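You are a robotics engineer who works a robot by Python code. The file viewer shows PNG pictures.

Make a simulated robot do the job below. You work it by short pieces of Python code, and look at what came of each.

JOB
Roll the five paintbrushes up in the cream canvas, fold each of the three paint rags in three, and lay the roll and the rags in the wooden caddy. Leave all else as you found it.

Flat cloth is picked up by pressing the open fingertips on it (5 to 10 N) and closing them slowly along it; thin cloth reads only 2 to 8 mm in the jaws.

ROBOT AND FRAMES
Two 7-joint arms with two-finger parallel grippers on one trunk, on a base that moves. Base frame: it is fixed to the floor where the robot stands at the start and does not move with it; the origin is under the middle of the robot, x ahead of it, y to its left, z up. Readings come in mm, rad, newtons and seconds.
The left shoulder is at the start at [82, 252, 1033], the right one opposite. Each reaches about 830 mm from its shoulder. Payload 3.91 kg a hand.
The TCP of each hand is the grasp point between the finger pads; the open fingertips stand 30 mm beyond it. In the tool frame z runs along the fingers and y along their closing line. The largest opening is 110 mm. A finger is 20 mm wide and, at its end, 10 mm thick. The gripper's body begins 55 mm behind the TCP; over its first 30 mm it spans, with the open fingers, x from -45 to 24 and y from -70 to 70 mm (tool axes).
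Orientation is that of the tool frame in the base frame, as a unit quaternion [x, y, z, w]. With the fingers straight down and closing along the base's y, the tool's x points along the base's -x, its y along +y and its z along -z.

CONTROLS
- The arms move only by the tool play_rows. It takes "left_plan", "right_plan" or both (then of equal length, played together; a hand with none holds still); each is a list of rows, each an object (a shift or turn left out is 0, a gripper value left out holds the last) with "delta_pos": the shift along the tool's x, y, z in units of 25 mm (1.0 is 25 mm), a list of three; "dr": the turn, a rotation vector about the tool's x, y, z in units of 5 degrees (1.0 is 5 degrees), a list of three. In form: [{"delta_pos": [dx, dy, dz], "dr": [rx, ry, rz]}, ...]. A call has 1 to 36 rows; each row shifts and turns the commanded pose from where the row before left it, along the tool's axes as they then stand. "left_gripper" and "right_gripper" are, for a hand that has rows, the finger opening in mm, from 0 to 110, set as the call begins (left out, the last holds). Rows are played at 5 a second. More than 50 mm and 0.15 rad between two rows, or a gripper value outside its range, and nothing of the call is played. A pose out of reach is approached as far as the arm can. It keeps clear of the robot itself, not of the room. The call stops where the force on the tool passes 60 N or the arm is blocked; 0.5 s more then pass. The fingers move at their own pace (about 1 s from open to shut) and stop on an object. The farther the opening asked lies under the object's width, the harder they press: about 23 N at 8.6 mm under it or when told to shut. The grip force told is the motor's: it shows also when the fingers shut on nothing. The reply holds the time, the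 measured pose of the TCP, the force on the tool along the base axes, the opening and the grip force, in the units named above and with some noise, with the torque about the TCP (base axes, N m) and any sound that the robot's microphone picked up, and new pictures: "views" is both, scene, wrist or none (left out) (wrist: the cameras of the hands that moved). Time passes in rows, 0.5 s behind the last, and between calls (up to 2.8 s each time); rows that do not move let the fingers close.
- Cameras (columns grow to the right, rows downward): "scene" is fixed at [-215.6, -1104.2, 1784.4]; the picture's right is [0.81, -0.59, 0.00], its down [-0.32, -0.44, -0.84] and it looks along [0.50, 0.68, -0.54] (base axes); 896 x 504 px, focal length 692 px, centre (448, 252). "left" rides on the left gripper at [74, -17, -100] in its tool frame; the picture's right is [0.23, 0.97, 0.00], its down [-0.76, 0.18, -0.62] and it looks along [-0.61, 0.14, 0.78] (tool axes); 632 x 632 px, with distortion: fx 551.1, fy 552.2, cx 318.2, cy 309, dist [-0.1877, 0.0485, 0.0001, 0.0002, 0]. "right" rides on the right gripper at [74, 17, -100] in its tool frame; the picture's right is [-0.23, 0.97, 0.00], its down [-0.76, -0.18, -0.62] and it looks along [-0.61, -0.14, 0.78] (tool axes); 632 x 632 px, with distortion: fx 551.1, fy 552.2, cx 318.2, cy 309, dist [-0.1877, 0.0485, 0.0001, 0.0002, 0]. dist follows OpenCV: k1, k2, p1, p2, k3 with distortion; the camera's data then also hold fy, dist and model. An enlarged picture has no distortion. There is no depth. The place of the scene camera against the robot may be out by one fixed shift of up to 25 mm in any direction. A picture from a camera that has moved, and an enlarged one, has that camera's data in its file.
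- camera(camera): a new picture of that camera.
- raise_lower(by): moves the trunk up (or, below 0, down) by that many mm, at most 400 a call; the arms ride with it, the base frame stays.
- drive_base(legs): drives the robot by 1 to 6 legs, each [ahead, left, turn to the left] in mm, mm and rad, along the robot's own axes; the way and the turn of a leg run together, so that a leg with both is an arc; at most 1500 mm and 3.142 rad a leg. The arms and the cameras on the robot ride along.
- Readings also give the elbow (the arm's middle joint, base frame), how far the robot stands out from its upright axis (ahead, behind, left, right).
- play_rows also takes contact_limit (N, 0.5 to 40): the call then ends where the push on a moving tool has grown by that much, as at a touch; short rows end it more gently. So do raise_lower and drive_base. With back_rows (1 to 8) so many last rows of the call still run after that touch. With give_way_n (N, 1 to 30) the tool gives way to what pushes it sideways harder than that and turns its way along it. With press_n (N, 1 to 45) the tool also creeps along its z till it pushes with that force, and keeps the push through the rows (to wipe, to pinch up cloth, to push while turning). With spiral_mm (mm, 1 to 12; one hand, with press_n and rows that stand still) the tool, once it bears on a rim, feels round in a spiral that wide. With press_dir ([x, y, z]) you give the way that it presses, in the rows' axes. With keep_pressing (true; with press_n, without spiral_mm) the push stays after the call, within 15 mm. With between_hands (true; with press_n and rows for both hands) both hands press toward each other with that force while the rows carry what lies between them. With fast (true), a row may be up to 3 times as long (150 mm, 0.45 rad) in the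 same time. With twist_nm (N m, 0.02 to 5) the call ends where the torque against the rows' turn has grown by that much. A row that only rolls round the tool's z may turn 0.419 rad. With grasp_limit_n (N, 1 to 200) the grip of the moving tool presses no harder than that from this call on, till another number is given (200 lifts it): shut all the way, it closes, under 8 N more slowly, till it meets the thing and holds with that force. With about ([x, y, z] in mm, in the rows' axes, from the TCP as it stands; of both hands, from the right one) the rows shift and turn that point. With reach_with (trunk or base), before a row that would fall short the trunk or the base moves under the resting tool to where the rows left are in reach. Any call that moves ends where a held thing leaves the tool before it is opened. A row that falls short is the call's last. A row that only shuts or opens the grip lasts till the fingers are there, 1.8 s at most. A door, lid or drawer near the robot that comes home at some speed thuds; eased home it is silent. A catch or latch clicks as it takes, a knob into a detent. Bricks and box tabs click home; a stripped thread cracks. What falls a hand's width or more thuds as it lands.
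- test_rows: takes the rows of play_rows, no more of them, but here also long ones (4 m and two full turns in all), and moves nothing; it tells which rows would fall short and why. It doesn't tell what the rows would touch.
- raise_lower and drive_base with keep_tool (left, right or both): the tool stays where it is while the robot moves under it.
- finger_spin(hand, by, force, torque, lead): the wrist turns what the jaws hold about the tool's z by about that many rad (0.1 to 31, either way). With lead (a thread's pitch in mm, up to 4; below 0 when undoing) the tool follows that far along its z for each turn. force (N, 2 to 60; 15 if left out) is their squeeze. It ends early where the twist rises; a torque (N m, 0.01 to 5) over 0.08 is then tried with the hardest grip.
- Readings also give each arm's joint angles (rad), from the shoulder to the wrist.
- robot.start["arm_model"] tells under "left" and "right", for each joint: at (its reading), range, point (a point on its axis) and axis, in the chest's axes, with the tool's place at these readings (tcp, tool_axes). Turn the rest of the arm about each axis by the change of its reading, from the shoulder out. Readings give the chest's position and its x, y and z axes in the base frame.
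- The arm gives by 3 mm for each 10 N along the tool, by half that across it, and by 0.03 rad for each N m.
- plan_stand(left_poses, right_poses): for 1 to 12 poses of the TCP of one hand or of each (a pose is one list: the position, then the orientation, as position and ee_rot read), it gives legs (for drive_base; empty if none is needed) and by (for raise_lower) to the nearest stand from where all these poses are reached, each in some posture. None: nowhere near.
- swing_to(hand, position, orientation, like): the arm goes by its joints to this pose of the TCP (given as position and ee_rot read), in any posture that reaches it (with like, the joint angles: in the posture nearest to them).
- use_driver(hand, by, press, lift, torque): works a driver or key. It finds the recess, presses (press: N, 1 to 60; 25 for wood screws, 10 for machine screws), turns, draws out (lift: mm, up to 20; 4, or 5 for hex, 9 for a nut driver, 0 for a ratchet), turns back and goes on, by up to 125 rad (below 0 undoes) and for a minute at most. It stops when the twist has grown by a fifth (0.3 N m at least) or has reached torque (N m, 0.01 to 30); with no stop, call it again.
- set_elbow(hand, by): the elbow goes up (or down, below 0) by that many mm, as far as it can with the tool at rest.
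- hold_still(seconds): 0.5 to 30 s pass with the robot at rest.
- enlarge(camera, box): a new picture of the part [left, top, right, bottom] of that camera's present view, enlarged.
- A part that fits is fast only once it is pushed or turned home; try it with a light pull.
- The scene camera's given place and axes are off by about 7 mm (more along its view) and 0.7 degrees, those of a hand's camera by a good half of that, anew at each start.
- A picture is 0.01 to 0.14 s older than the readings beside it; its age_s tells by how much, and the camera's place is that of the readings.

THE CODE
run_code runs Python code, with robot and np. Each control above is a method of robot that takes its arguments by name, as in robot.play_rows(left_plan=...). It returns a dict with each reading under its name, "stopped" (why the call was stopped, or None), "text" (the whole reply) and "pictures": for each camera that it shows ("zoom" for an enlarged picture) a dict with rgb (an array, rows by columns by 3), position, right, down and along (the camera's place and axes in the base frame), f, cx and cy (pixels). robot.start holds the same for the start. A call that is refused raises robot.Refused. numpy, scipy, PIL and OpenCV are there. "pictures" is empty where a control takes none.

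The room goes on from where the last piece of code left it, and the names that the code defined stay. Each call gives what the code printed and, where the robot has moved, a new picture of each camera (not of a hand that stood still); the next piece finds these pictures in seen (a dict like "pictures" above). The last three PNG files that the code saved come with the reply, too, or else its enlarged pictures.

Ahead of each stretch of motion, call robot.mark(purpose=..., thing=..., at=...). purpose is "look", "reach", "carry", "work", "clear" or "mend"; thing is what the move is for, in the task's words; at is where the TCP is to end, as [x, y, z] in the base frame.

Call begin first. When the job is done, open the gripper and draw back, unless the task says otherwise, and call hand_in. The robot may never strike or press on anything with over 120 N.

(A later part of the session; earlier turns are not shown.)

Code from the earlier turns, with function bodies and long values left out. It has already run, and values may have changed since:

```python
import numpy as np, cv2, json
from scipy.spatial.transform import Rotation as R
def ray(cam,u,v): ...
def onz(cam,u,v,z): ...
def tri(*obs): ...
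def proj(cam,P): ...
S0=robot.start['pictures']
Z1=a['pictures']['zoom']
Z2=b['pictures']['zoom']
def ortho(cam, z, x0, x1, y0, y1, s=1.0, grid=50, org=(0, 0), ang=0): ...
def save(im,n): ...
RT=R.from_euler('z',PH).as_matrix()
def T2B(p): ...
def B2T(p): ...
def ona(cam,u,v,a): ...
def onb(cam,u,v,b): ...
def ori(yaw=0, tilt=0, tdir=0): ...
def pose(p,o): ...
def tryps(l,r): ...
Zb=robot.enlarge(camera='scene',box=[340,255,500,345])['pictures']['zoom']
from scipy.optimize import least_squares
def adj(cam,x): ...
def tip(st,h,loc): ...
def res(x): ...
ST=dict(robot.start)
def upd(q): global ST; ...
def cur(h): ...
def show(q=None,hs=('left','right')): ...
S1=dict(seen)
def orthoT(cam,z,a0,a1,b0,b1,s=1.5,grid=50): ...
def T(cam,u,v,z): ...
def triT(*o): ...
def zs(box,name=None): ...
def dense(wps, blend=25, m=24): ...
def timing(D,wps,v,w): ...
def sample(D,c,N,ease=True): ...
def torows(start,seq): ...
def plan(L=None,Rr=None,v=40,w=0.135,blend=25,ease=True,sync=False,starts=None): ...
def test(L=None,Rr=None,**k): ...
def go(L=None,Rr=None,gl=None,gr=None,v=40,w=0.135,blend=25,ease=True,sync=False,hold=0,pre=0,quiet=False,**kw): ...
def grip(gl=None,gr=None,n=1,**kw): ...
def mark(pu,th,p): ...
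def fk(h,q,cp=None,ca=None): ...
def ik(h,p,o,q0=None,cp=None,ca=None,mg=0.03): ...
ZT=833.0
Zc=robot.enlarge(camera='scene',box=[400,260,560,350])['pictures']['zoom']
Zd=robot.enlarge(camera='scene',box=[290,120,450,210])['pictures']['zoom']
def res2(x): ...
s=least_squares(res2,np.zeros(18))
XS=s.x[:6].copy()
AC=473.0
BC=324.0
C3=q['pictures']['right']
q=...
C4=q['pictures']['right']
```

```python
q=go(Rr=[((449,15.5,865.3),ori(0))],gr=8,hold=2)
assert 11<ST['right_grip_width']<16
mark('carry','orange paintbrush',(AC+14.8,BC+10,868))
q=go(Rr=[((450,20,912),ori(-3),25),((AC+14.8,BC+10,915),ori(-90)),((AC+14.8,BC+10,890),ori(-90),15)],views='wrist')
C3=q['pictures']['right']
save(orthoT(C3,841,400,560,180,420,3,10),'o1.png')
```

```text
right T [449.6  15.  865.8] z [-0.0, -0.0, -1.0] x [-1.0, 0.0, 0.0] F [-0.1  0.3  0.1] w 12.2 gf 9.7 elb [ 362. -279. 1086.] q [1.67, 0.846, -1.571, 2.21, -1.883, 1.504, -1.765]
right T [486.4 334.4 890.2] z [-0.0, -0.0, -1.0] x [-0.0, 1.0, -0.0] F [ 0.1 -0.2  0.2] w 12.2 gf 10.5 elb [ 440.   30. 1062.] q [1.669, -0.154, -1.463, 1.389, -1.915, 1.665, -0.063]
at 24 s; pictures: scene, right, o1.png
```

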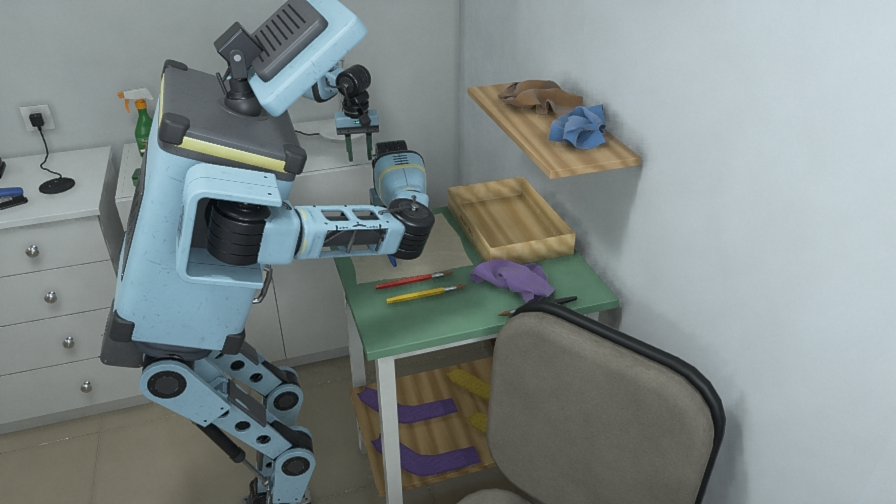

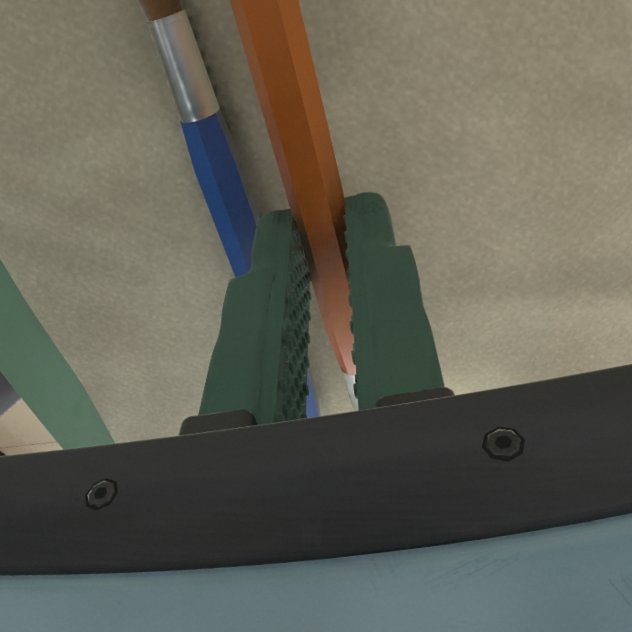

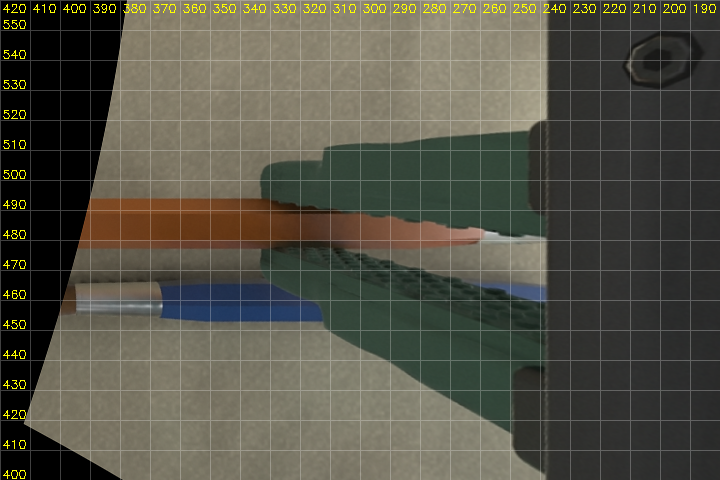

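```python
q=go(Rr=[((486.5,334,868),ori(-90))],v=10)
mark('clear','orange paintbrush',(486.5,334,900))
q=go(Rr=[((486.5,334,900),ori(-90),20)],gr=18,pre=2,ease=False,quiet=True,views='wrist')
C3=q['pictures']['right']
mark('reach','yellow paintbrush',(495,109,865))
q=go(Rr=[((487,320,915),ori(-86)),((495,109,912),ori(0)),((495,109,892),ori(0),15)],gr=30,views='wrist')
C4=q['pictures']['right']
save(orthoT(C3,841,400,560,180,420,3,10),'o1.png')
save(orthoT(C4,840,420,640,20,220,3,10),'o2.png')
```

```text
right T [486.  333.6 867.8] z [-0.0, -0.0, -1.0] x [-0.0, 1.0, -0.0] F [0.1 0.  0.4] w 12.2 gf 10.2 elb [ 437.   30. 1052.] q [1.639, -0.15, -1.492, 1.372, -1.939, 1.627, -0.075]
right T [494.8 108.9 892.7] z [-0.0, -0.0, -1.0] x [-1.0, 0.0, 0.0] F [ 0.1  0.3 -0.4] w 30.3 gf 0.0 elb [ 426. -192. 1090.] q [1.747, 0.527, -1.536, 1.969, -1.801, 1.571, -1.703]
at 30 s; pictures: scene, right, o1.png, o2.png
```

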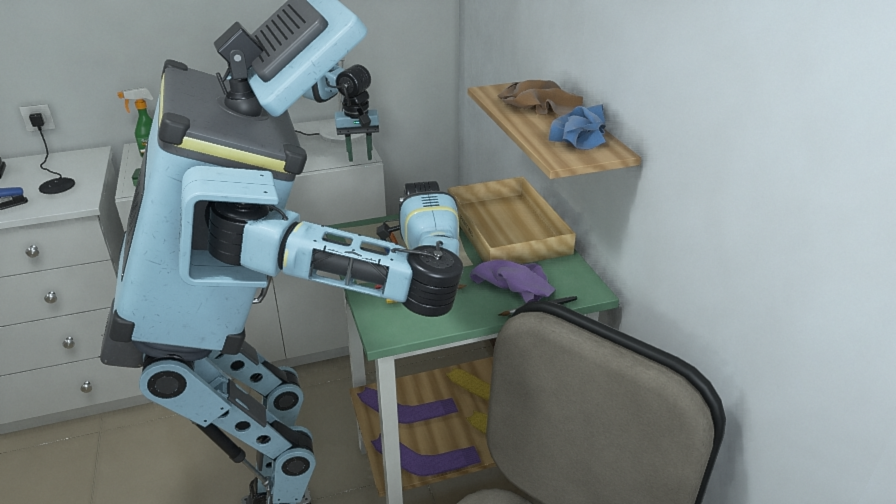

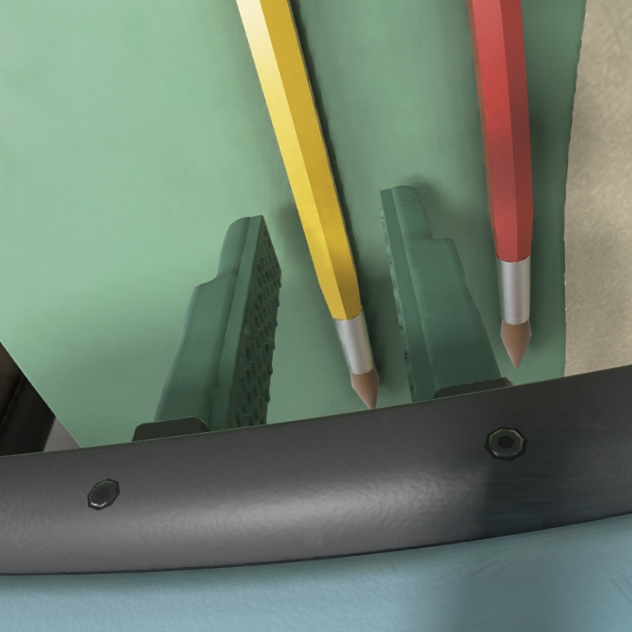

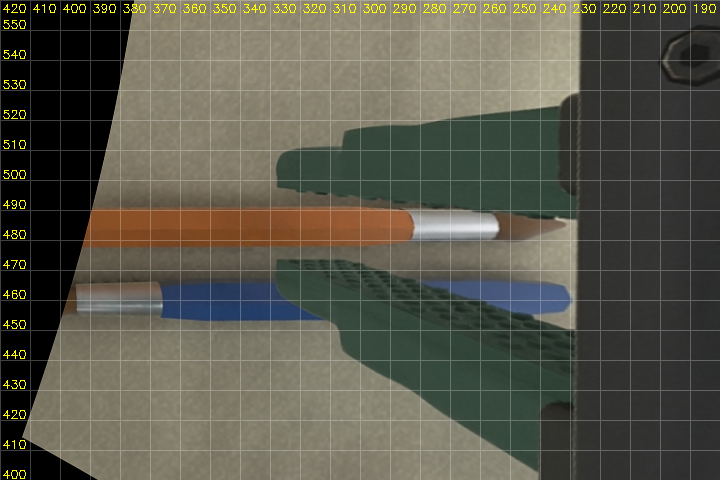

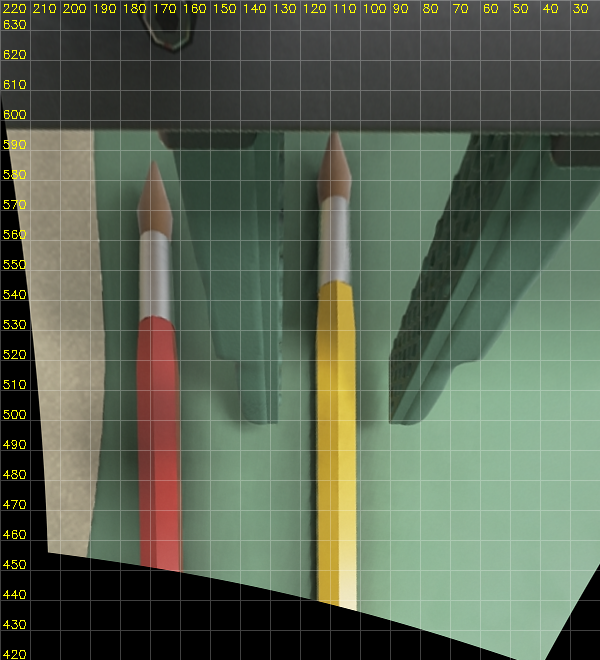

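```python
q=go(Rr=[((495,107.2,866),ori(0))],v=12,quiet=True)
q=grip(gr=8,n=3)
assert 11<ST['right_grip_width']<16
mark('carry','yellow paintbrush',(471,BC+8,879))
q=go(Rr=[((495,112,915),ori(-3),25),((471,BC+8,917),ori(-90)),((471,BC+8,892),ori(-90),15)],views='wrist')
C3=q['pictures']['right']
save(orthoT(C3,841,400,560,180,420,3,10),'o1.png')
```

```text
right T [494.8 107.9 865.8] z [0.01, -0.0, -1.0] x [-1.0, 0.0, -0.01] F [0.5 0.5 0.1] w 13.9 gf 14.1 elb [ 422. -191. 1076.] q [1.705, 0.527, -1.569, 1.951, -1.864, 1.534, -1.709]
right T [470.3 332.  892.7] z [0.0, -0.0, -1.0] x [-0.0, 1.0, -0.0] F [-0.1  0.3  0.1] w 13.9 gf 13.4 elb [ 441.   26. 1062.] q [1.67, -0.14, -1.475, 1.457, -1.906, 1.672, -0.007]
at 36 s; pictures: scene, right, o1.png
```

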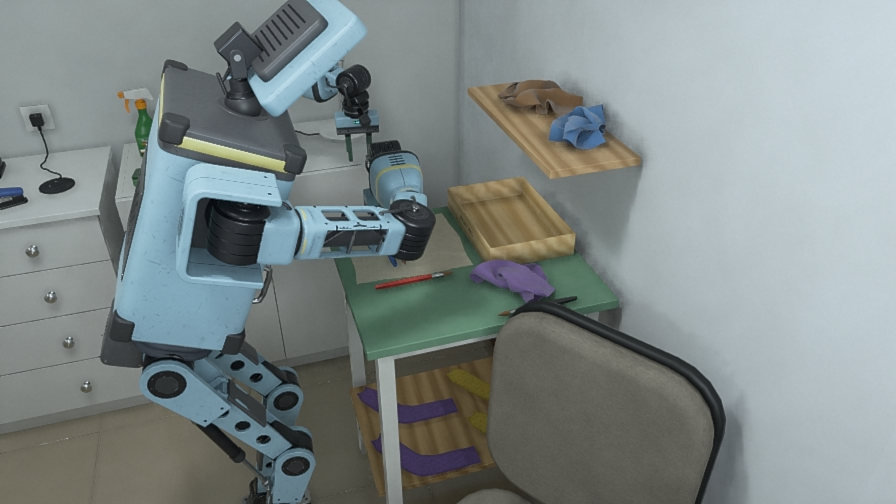

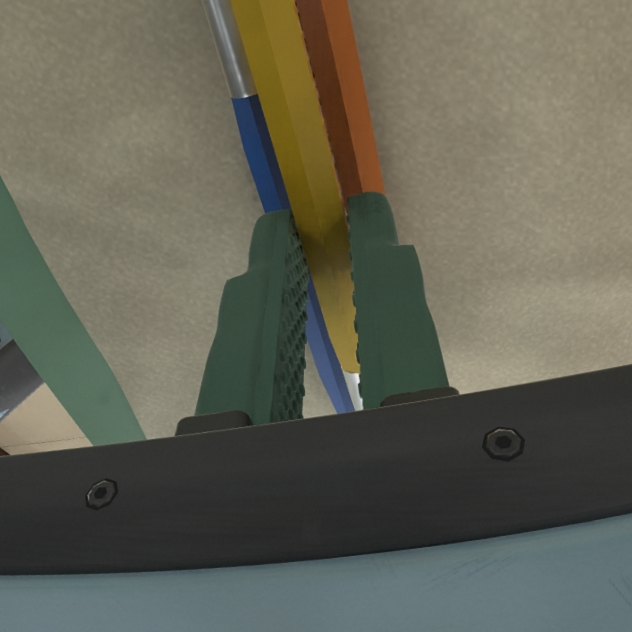

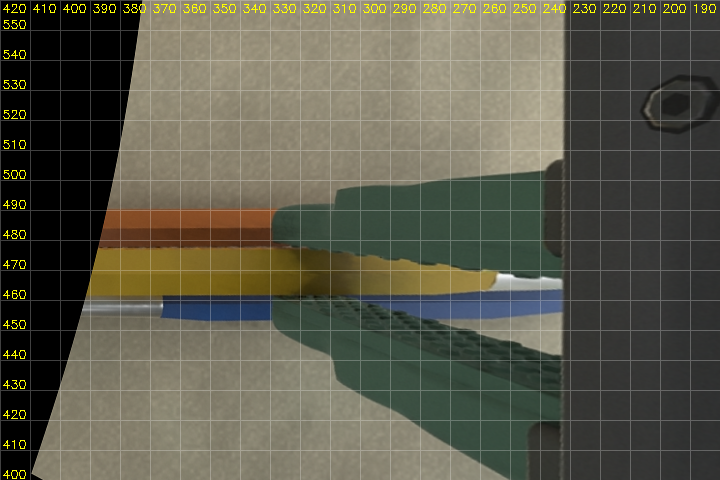

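```python
q=go(Rr=[((470.6,332,879),ori(-90))],v=8)
mark('clear','yellow paintbrush',(470.6,332,905))
q=go(Rr=[((470.6,332,905),ori(-90),20)],gr=30,pre=2,ease=False,quiet=True,views='wrist')
C3=q['pictures']['right']
mark('reach','red paintbrush',(482,166.5,866))
q=go(Rr=[((472,315,918),ori(-84)),((482,166.5,912),ori(0)),((482,166.5,892),ori(0),15)],gr=27,views='wrist')
C4=q['pictures']['right']
save(orthoT(C3,841,400,560,180,420,3,10),'o1.png')
save(orthoT(C4,840,420,640,80,280,3,10),'o2.png')
```

```text
right T [470.4 332.3 878.9] z [-0.0, -0.0, -1.0] x [-0.0, 1.0, -0.0] F [0.1 0.1 0.1] w 13.9 gf 14.2 elb [ 439.   26. 1056.] q [1.653, -0.14, -1.494, 1.443, -1.922, 1.651, -0.016]
right T [481.5 166.5 893. ] z [0.0, -0.01, -1.0] x [-1.0, 0.01, -0.0] F [-0.1  0.3 -0.3] w 26.9 gf 0.1 elb [ 446. -138. 1089.] q [1.763, 0.358, -1.564, 1.909, -1.803, 1.581, -1.583]
at 41 s; pictures: scene, right, o1.png, o2.png
```

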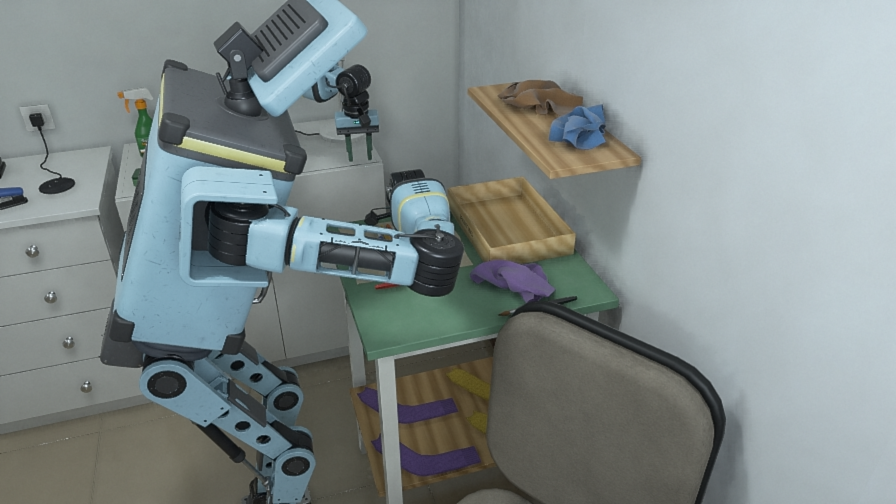

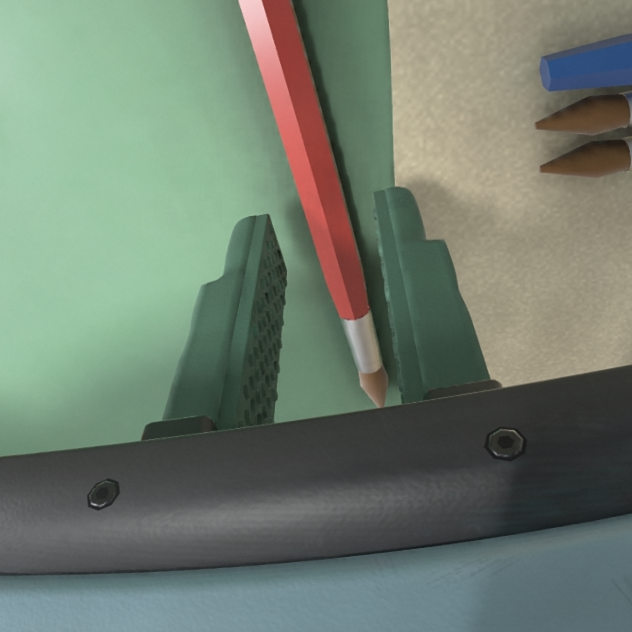

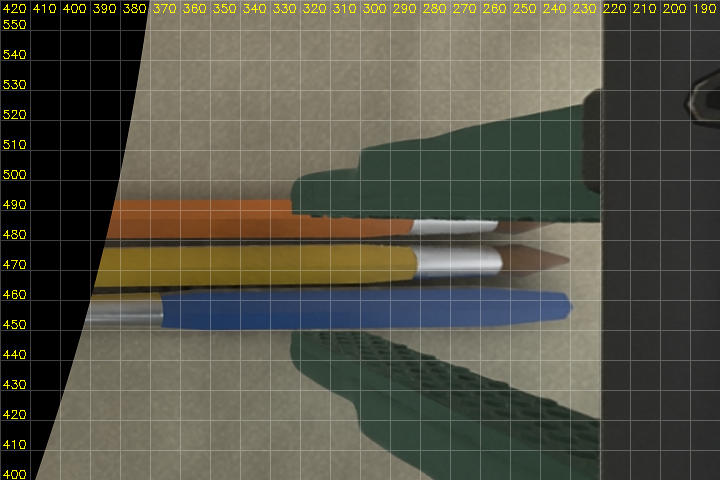

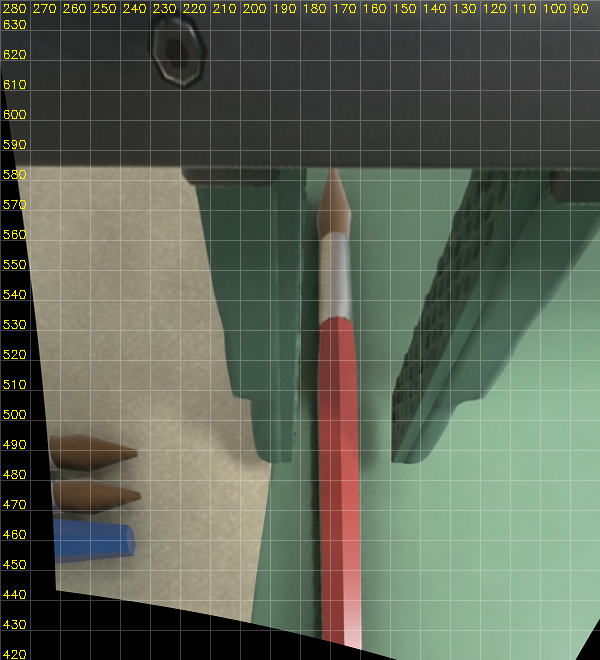

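```python
q=go(Rr=[((482,166,866),ori(0))],v=12,gr=23,quiet=True)
q=grip(gr=8,n=3)
assert 11<ST['right_grip_width']<16
mark('carry','red paintbrush',(463,BC+10,880))
q=go(Rr=[((482,170,917),ori(-3),25),((463,BC+10,919),ori(-90)),((463,BC+10,894),ori(-90),15)],views='wrist')
C3=q['pictures']['right']
save(orthoT(C3,841,400,560,180,420,3,10),'o1.png')
```

```text
right T [482.  165.7 866.4] z [-0.0, 0.0, -1.0] x [-1.0, -0.0, 0.0] F [ 0.   0.2 -0.1] w 13.9 gf 13.9 elb [ 441. -140. 1075.] q [1.719, 0.363, -1.593, 1.885, -1.85, 1.534, -1.613]
right T [463.1 334.2 894.2] z [0.0, 0.01, -1.0] x [-0.0, 1.0, 0.01] F [-0.2 -0.2  0.3] w 13.9 gf 14.0 elb [ 442.   26. 1064.] q [1.677, -0.138, -1.485, 1.484, -1.895, 1.66, 0.021]
at 47 s; pictures: scene, right, o1.png
```

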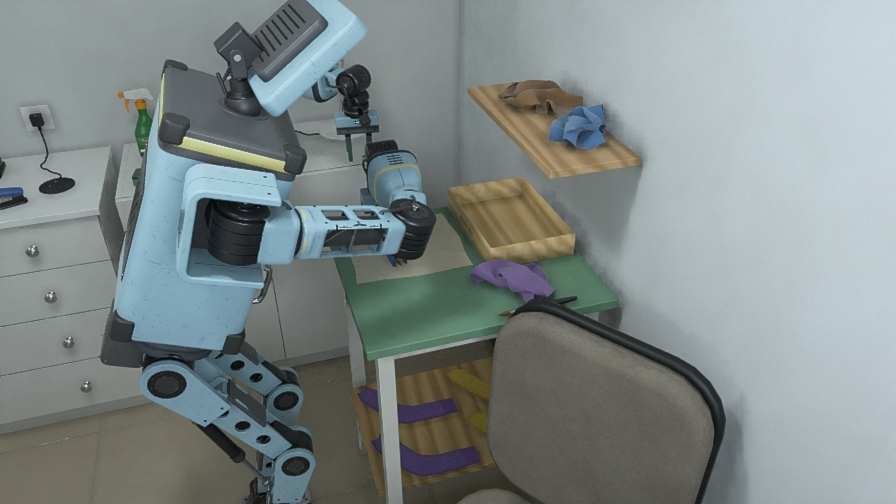

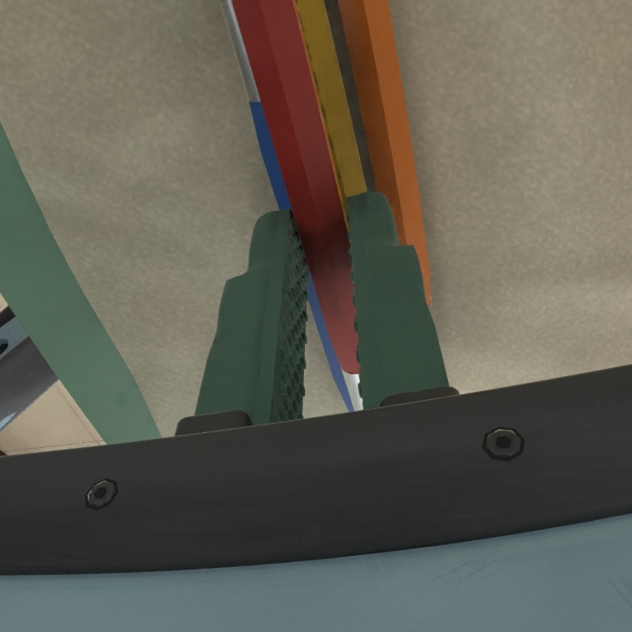

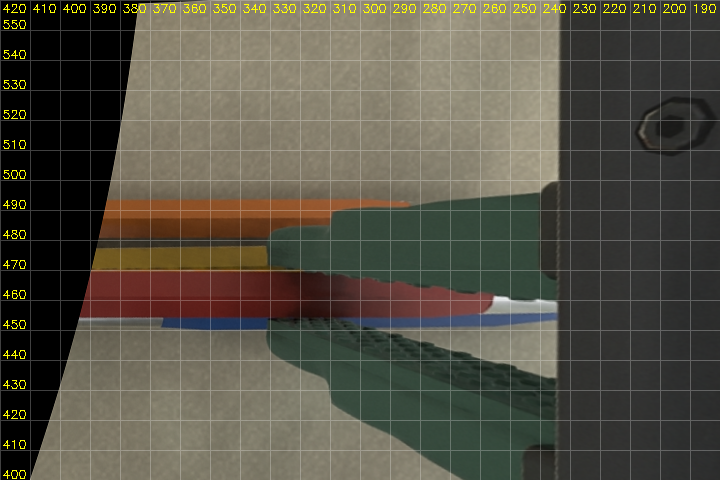

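```python
q=go(Rr=[((463,334,879.5),ori(-90))],v=8)
mark('clear','red paintbrush',(463,334,912))
q=go(Rr=[((463,334,912),ori(-90),20)],gr=24,pre=2,ease=False,quiet=True,views='wrist')
C3=q['pictures']['right']
save(orthoT(C3,845,400,560,180,420,3,10),'o1.png')
Z2a=adj(Z2,XS)
for aw in (905,915,925,935):
    s=ona(Z2a,779,400,aw);print(aw,s,T(Z2a,410,453,s[2]),T(Z2a,72,113,s[2]))
Ze=zs([460,240,620,330],'z1.png')
save(orthoT(Ze,838,600,900,-60,240,2.5,10),'o2.png')
```

```text
right T [462.4 333.6 879.9] z [-0.0, 0.0, -1.0] x [-0.0, 1.0, 0.0] F [0.  0.  0.2] w 13.9 gf 14.1 elb [ 440.   26. 1058.] q [1.66, -0.14, -1.506, 1.468, -1.911, 1.644, 0.014]
905 [ 905.    -30.46 1175.74] [ 708.8  -30.  1175.7] [ 712.2  451.3 1175.7]
915 [ 915.    -16.37 1168.02] [ 716.2  -15.9 1168. ] [ 719.6  471.7 1168. ]
925 [ 925.     -2.27 1160.31] [ 723.6   -1.8 1160.3] [ 727.1  492.2 1160.3]
935 [ 935.     11.82 1152.59] [ 731.    12.3 1152.6] [ 734.5  512.7 1152.6]
at 49 s; pictures: scene, right, o1.png, z1.png, o2.png
```

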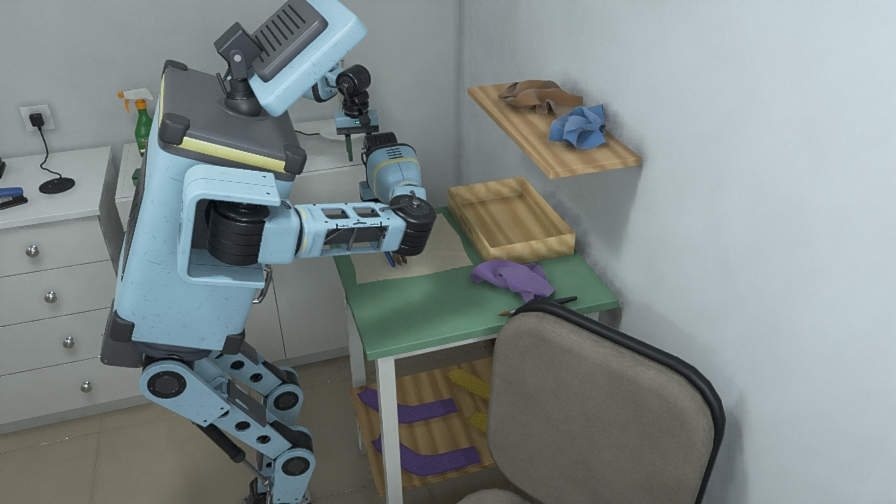

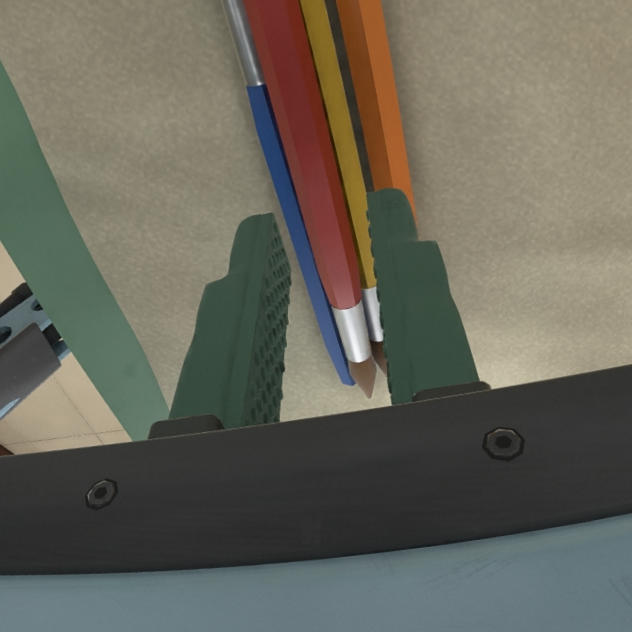

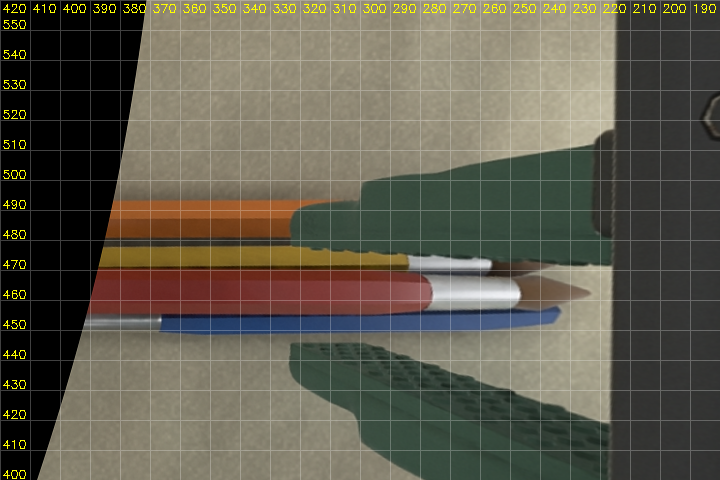

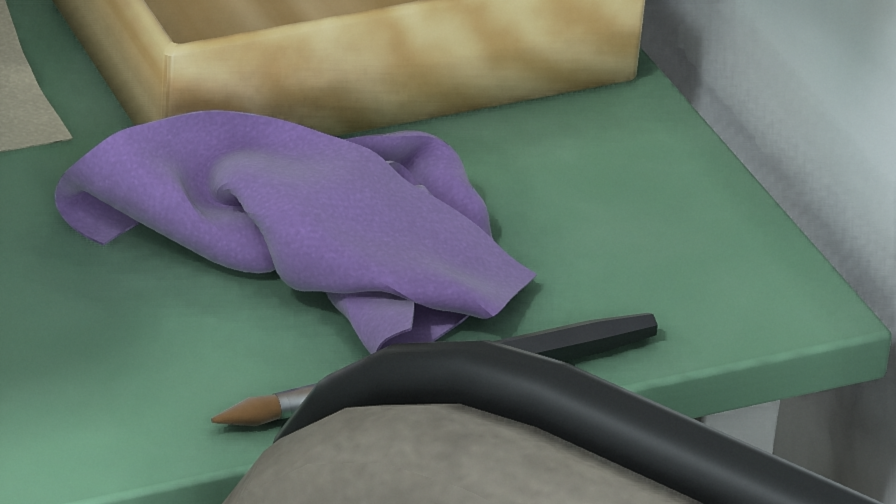

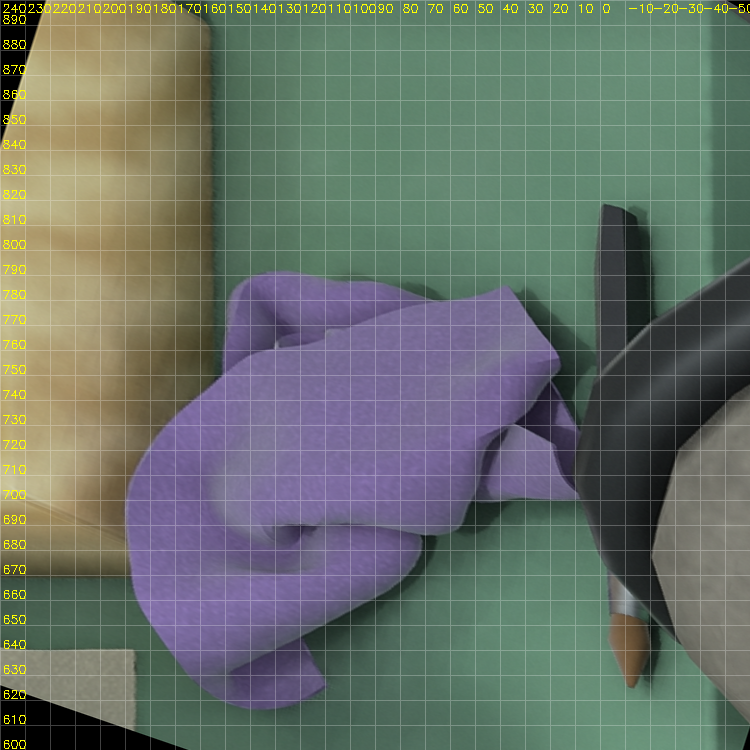

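```python
mark('reach','black paintbrush',(755,-14.5,866))
q=go(Rr=[((480,300,920),ori(-82)),((610,15,925),ori(-5,15,0)),((700,-14.5,905),ori(0,20,0),30),((742,-14.5,890),ori(0,20,0),20)],gr=23,blend=50,views='wrist')
C4=q['pictures']['right']
save(orthoT(C4,840,660,880,-100,120,3,10),'o2.png')
```

```text
right T [740.8 -15.  889. ] z [0.34, -0.0, -0.94] x [-0.94, 0.0, -0.34] F [-0.3  0.5  0.3] w 23.8 gf 0.1 elb [ 429. -194. 1109.] q [1.813, 0.536, -1.555, 1.251, -1.937, 1.201, -2.353]
at 53 s; pictures: scene, right, o2.png
```

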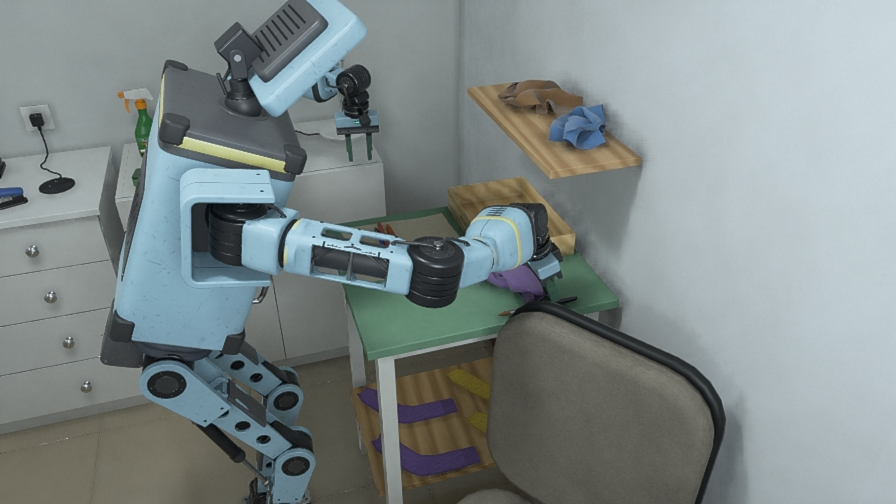

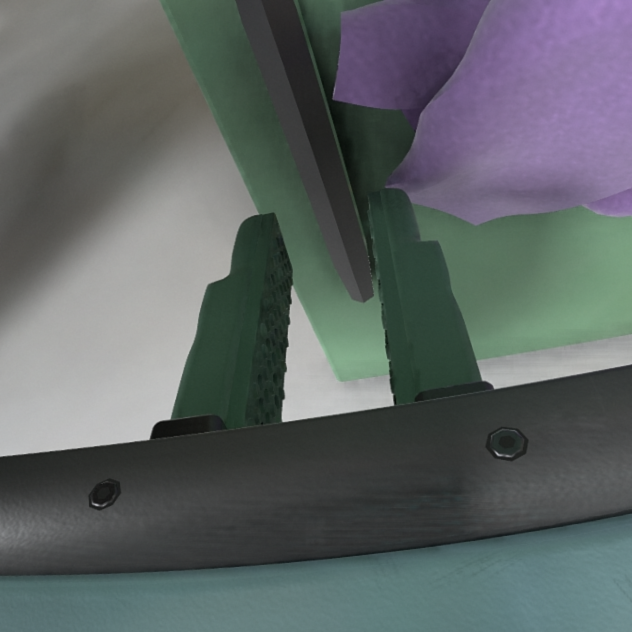

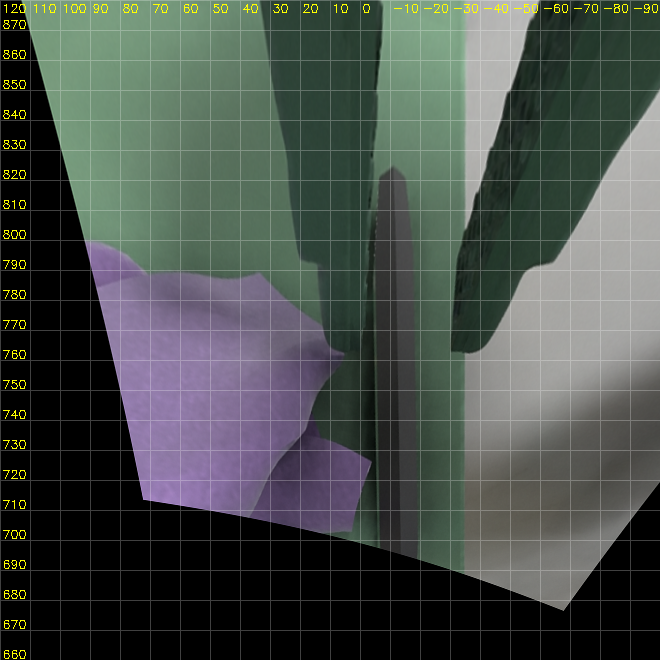

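```python
q=go(Rr=[((744,-13.5,866.5),ori(0,20,0))],v=8,contact_limit=4)
q=grip(gr=8,n=3)
assert 11<ST['right_grip_width']<16
mark('carry','black paintbrush',(478,BC-23,891))
q=go(Rr=[((735,-13.5,895),ori(0,20,0),18),((660,-5,935),ori(-5,20,-5),30),((478,BC-23,932),ori(-90,20,-90)),((478,BC-23,905),ori(-90,20,-90),15)],views='wrist')
C3=q['pictures']['right']
save(orthoT(C3,848,400,560,150,390,3,10),'o1.png')
```

```text
right T [744.1 -14.  867. ] z [0.34, 0.0, -0.94] x [-0.94, -0.0, -0.34] F [ 0.1 -0.3  2. ] w 23.8 gf 0.1 elb [ 430. -187. 1098.] q [1.78, 0.513, -1.564, 1.206, -1.951, 1.155, -2.37]
right T [744.1 -14.1 866.3] z [0.34, 0.0, -0.94] x [-0.94, -0.0, -0.34] F [-0.2  0.   0.5] w 13.9 gf 15.0 elb [ 430. -187. 1097.] q [1.78, 0.513, -1.564, 1.206, -1.951, 1.155, -2.37]
right T [477.4 301.4 904.1] z [0.0, -0.34, -0.94] x [-0.0, 0.94, -0.34] F [-0.  -0.6  0.1] w 13.9 gf 14.4 elb [ 444.   65. 1136.] q [1.925, -0.262, -1.751, 1.292, -1.593, 1.747, -0.012]
at 60 s; pictures: scene, right, o1.png
```

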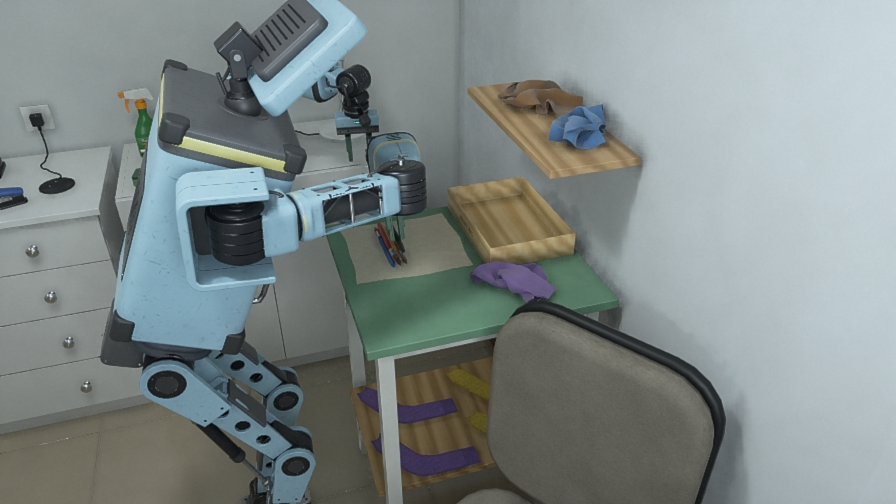

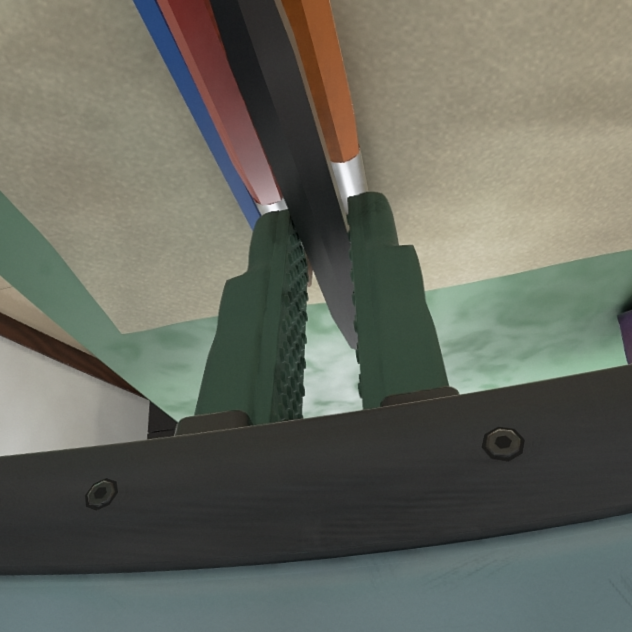

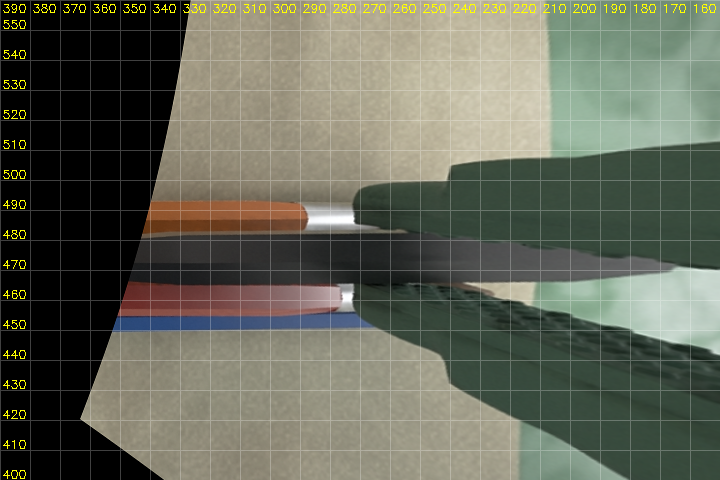

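```python
q=go(Rr=[((478.3,301,889.5),ori(-90,20,-90))],v=7)
mark('clear','black paintbrush',(478,305,920))
q=go(Rr=[((478.3,303,915),ori(-90,20,-90),15)],gr=22,pre=3,ease=False,quiet=True,views='wrist')
C3=q['pictures']['right']
save(orthoT(C3,850,400,560,150,390,3,10),'o1.png')
Ze=zs([335,205,495,295],'z1.png')
```

```text
right T [479.3 300.9 889.4] z [-0.0, -0.34, -0.94] x [0.01, 0.94, -0.34] F [-0.3 -0.5  0.2] w 13.9 gf 14.7 elb [ 443.   65. 1128.] q [1.901, -0.265, -1.772, 1.269, -1.609, 1.726, -0.016]
at 63 s; pictures: scene, right, o1.png, z1.png
```

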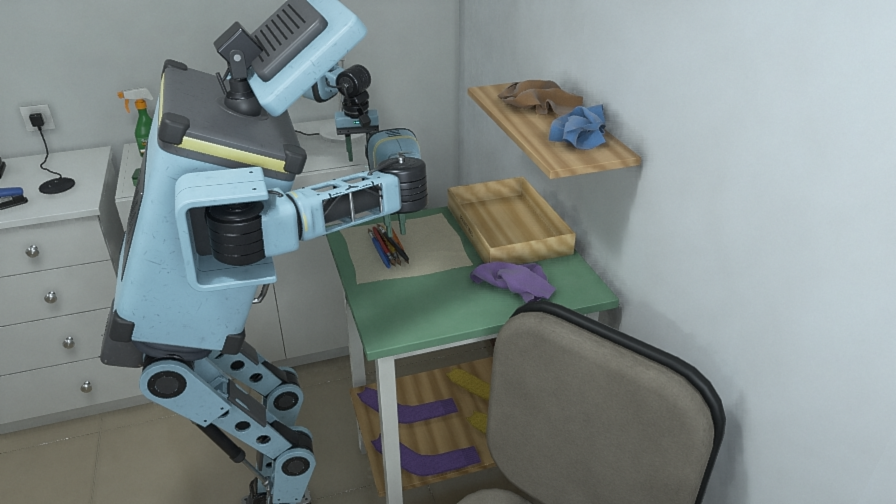

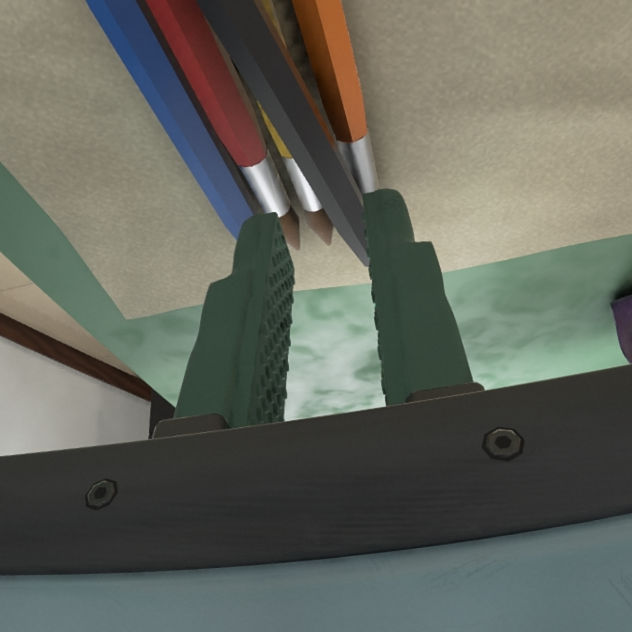

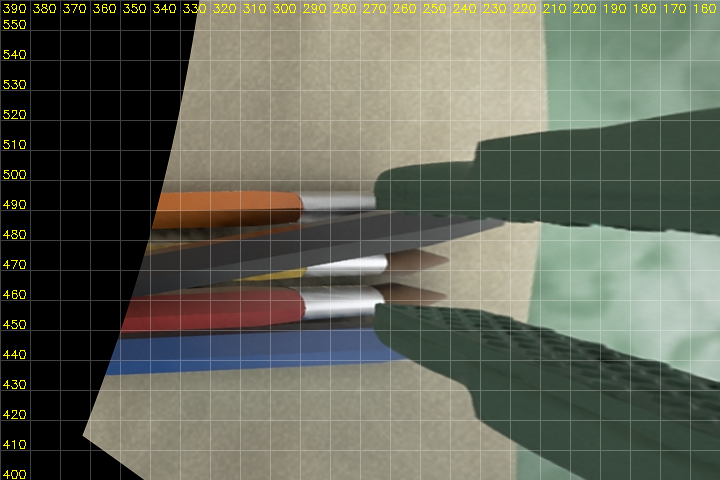

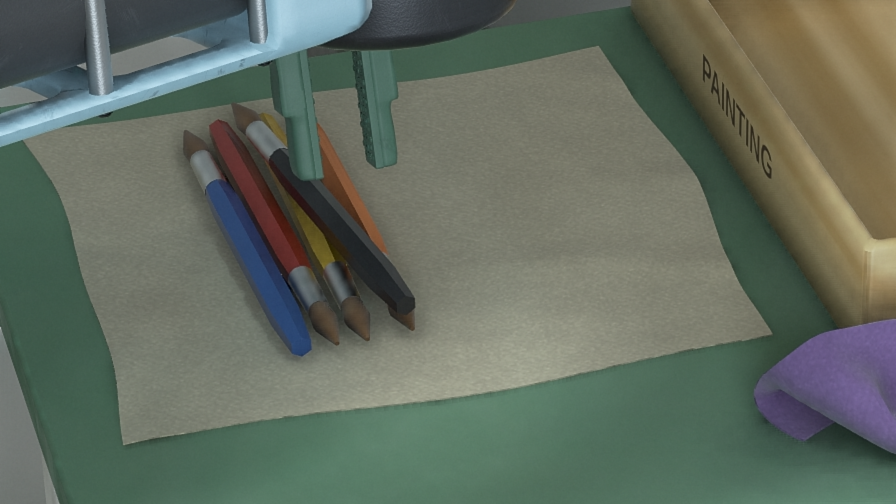

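```python
def oL(lean=8,pitch=0,yaw=0): # closing along a; lean: top outward; pitch>0: fingers point away from the robot
    return R.from_matrix(RT)*R.from_euler('z',yaw,degrees=True)*R.from_euler('y',-pitch,degrees=True)*R.from_matrix(RT.T)*ori(90,lean,-90)
def oR(lean=8,pitch=0,yaw=0):
    return R.from_matrix(RT)*R.from_euler('z',yaw,degrees=True)*R.from_euler('y',-pitch,degrees=True)*R.from_matrix(RT.T)*ori(-90,lean,90)
def tp(p,o,*sp): return (np.array(p,float)-30*B2T(o.as_matrix()[:,2]),o)+tuple(sp)
def tips(h):
    p,o=cur(h);return p+30*B2T(o.as_matrix()[:,2])
print(B2T(oL(8,30).as_matrix()[:,2]),B2T(oR(8,30).as_matrix()[:,2]))
Lw=[tp((400,470,900),oL()),tp((395,427,865),oL(),25)];Rw=[tp((420,235,895),oR()),tp((389,221,865),oR(),25)]
test(Lw+[tp((395,427,835),oL()),tp((440,427,885),oL(8,-20)),tp((510,427,865),oL(8,-45))],Rw+[tp((389,221,835),oR()),tp((440,221,885),oR(8,-20)),tp((510,221,865),oR(8,-45))],sync=True)
mark('reach','canvas',Rw[-1][0])
q=go(Lw,Rw,gl=34,gr=34,views='wrist')
CL=q['pictures']['left'];CR=q['pictures']['right']
save(np.hstack([orthoT(CL,830,320,500,370,520,3,10),orthoT(CR,835,320,500,130,280,3,10)]),'o1.png')
Ze=zs([335,205,495,295],'z1.png')
```

```text
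[ 0.5  -0.14 -0.86] [ 0.5   0.14 -0.86]
every row is in reach
left T [395.3 430.8 895.3] z [-0.0, -0.14, -0.99] x [0.0, -0.99, 0.14] F [0.2 0.2 0.2] w 33.7 gf 0.0 elb [ 287.  745. 1113.] q [1.684, 1.145, -1.552, 2.442, -1.813, 1.367, -0.271]
right T [388.6 216.3 894.4] z [-0.0, 0.14, -0.99] x [-0.0, 0.99, 0.14] F [ 0.4 -0.4 -0.1] w 34.0 gf 0.0 elb [ 455. -111. 1102.] q [1.819, 0.271, -1.682, 2.136, -1.84, 1.4, 0.314]
at 65 s; pictures: scene, right, left, o1.png, z1.png
```

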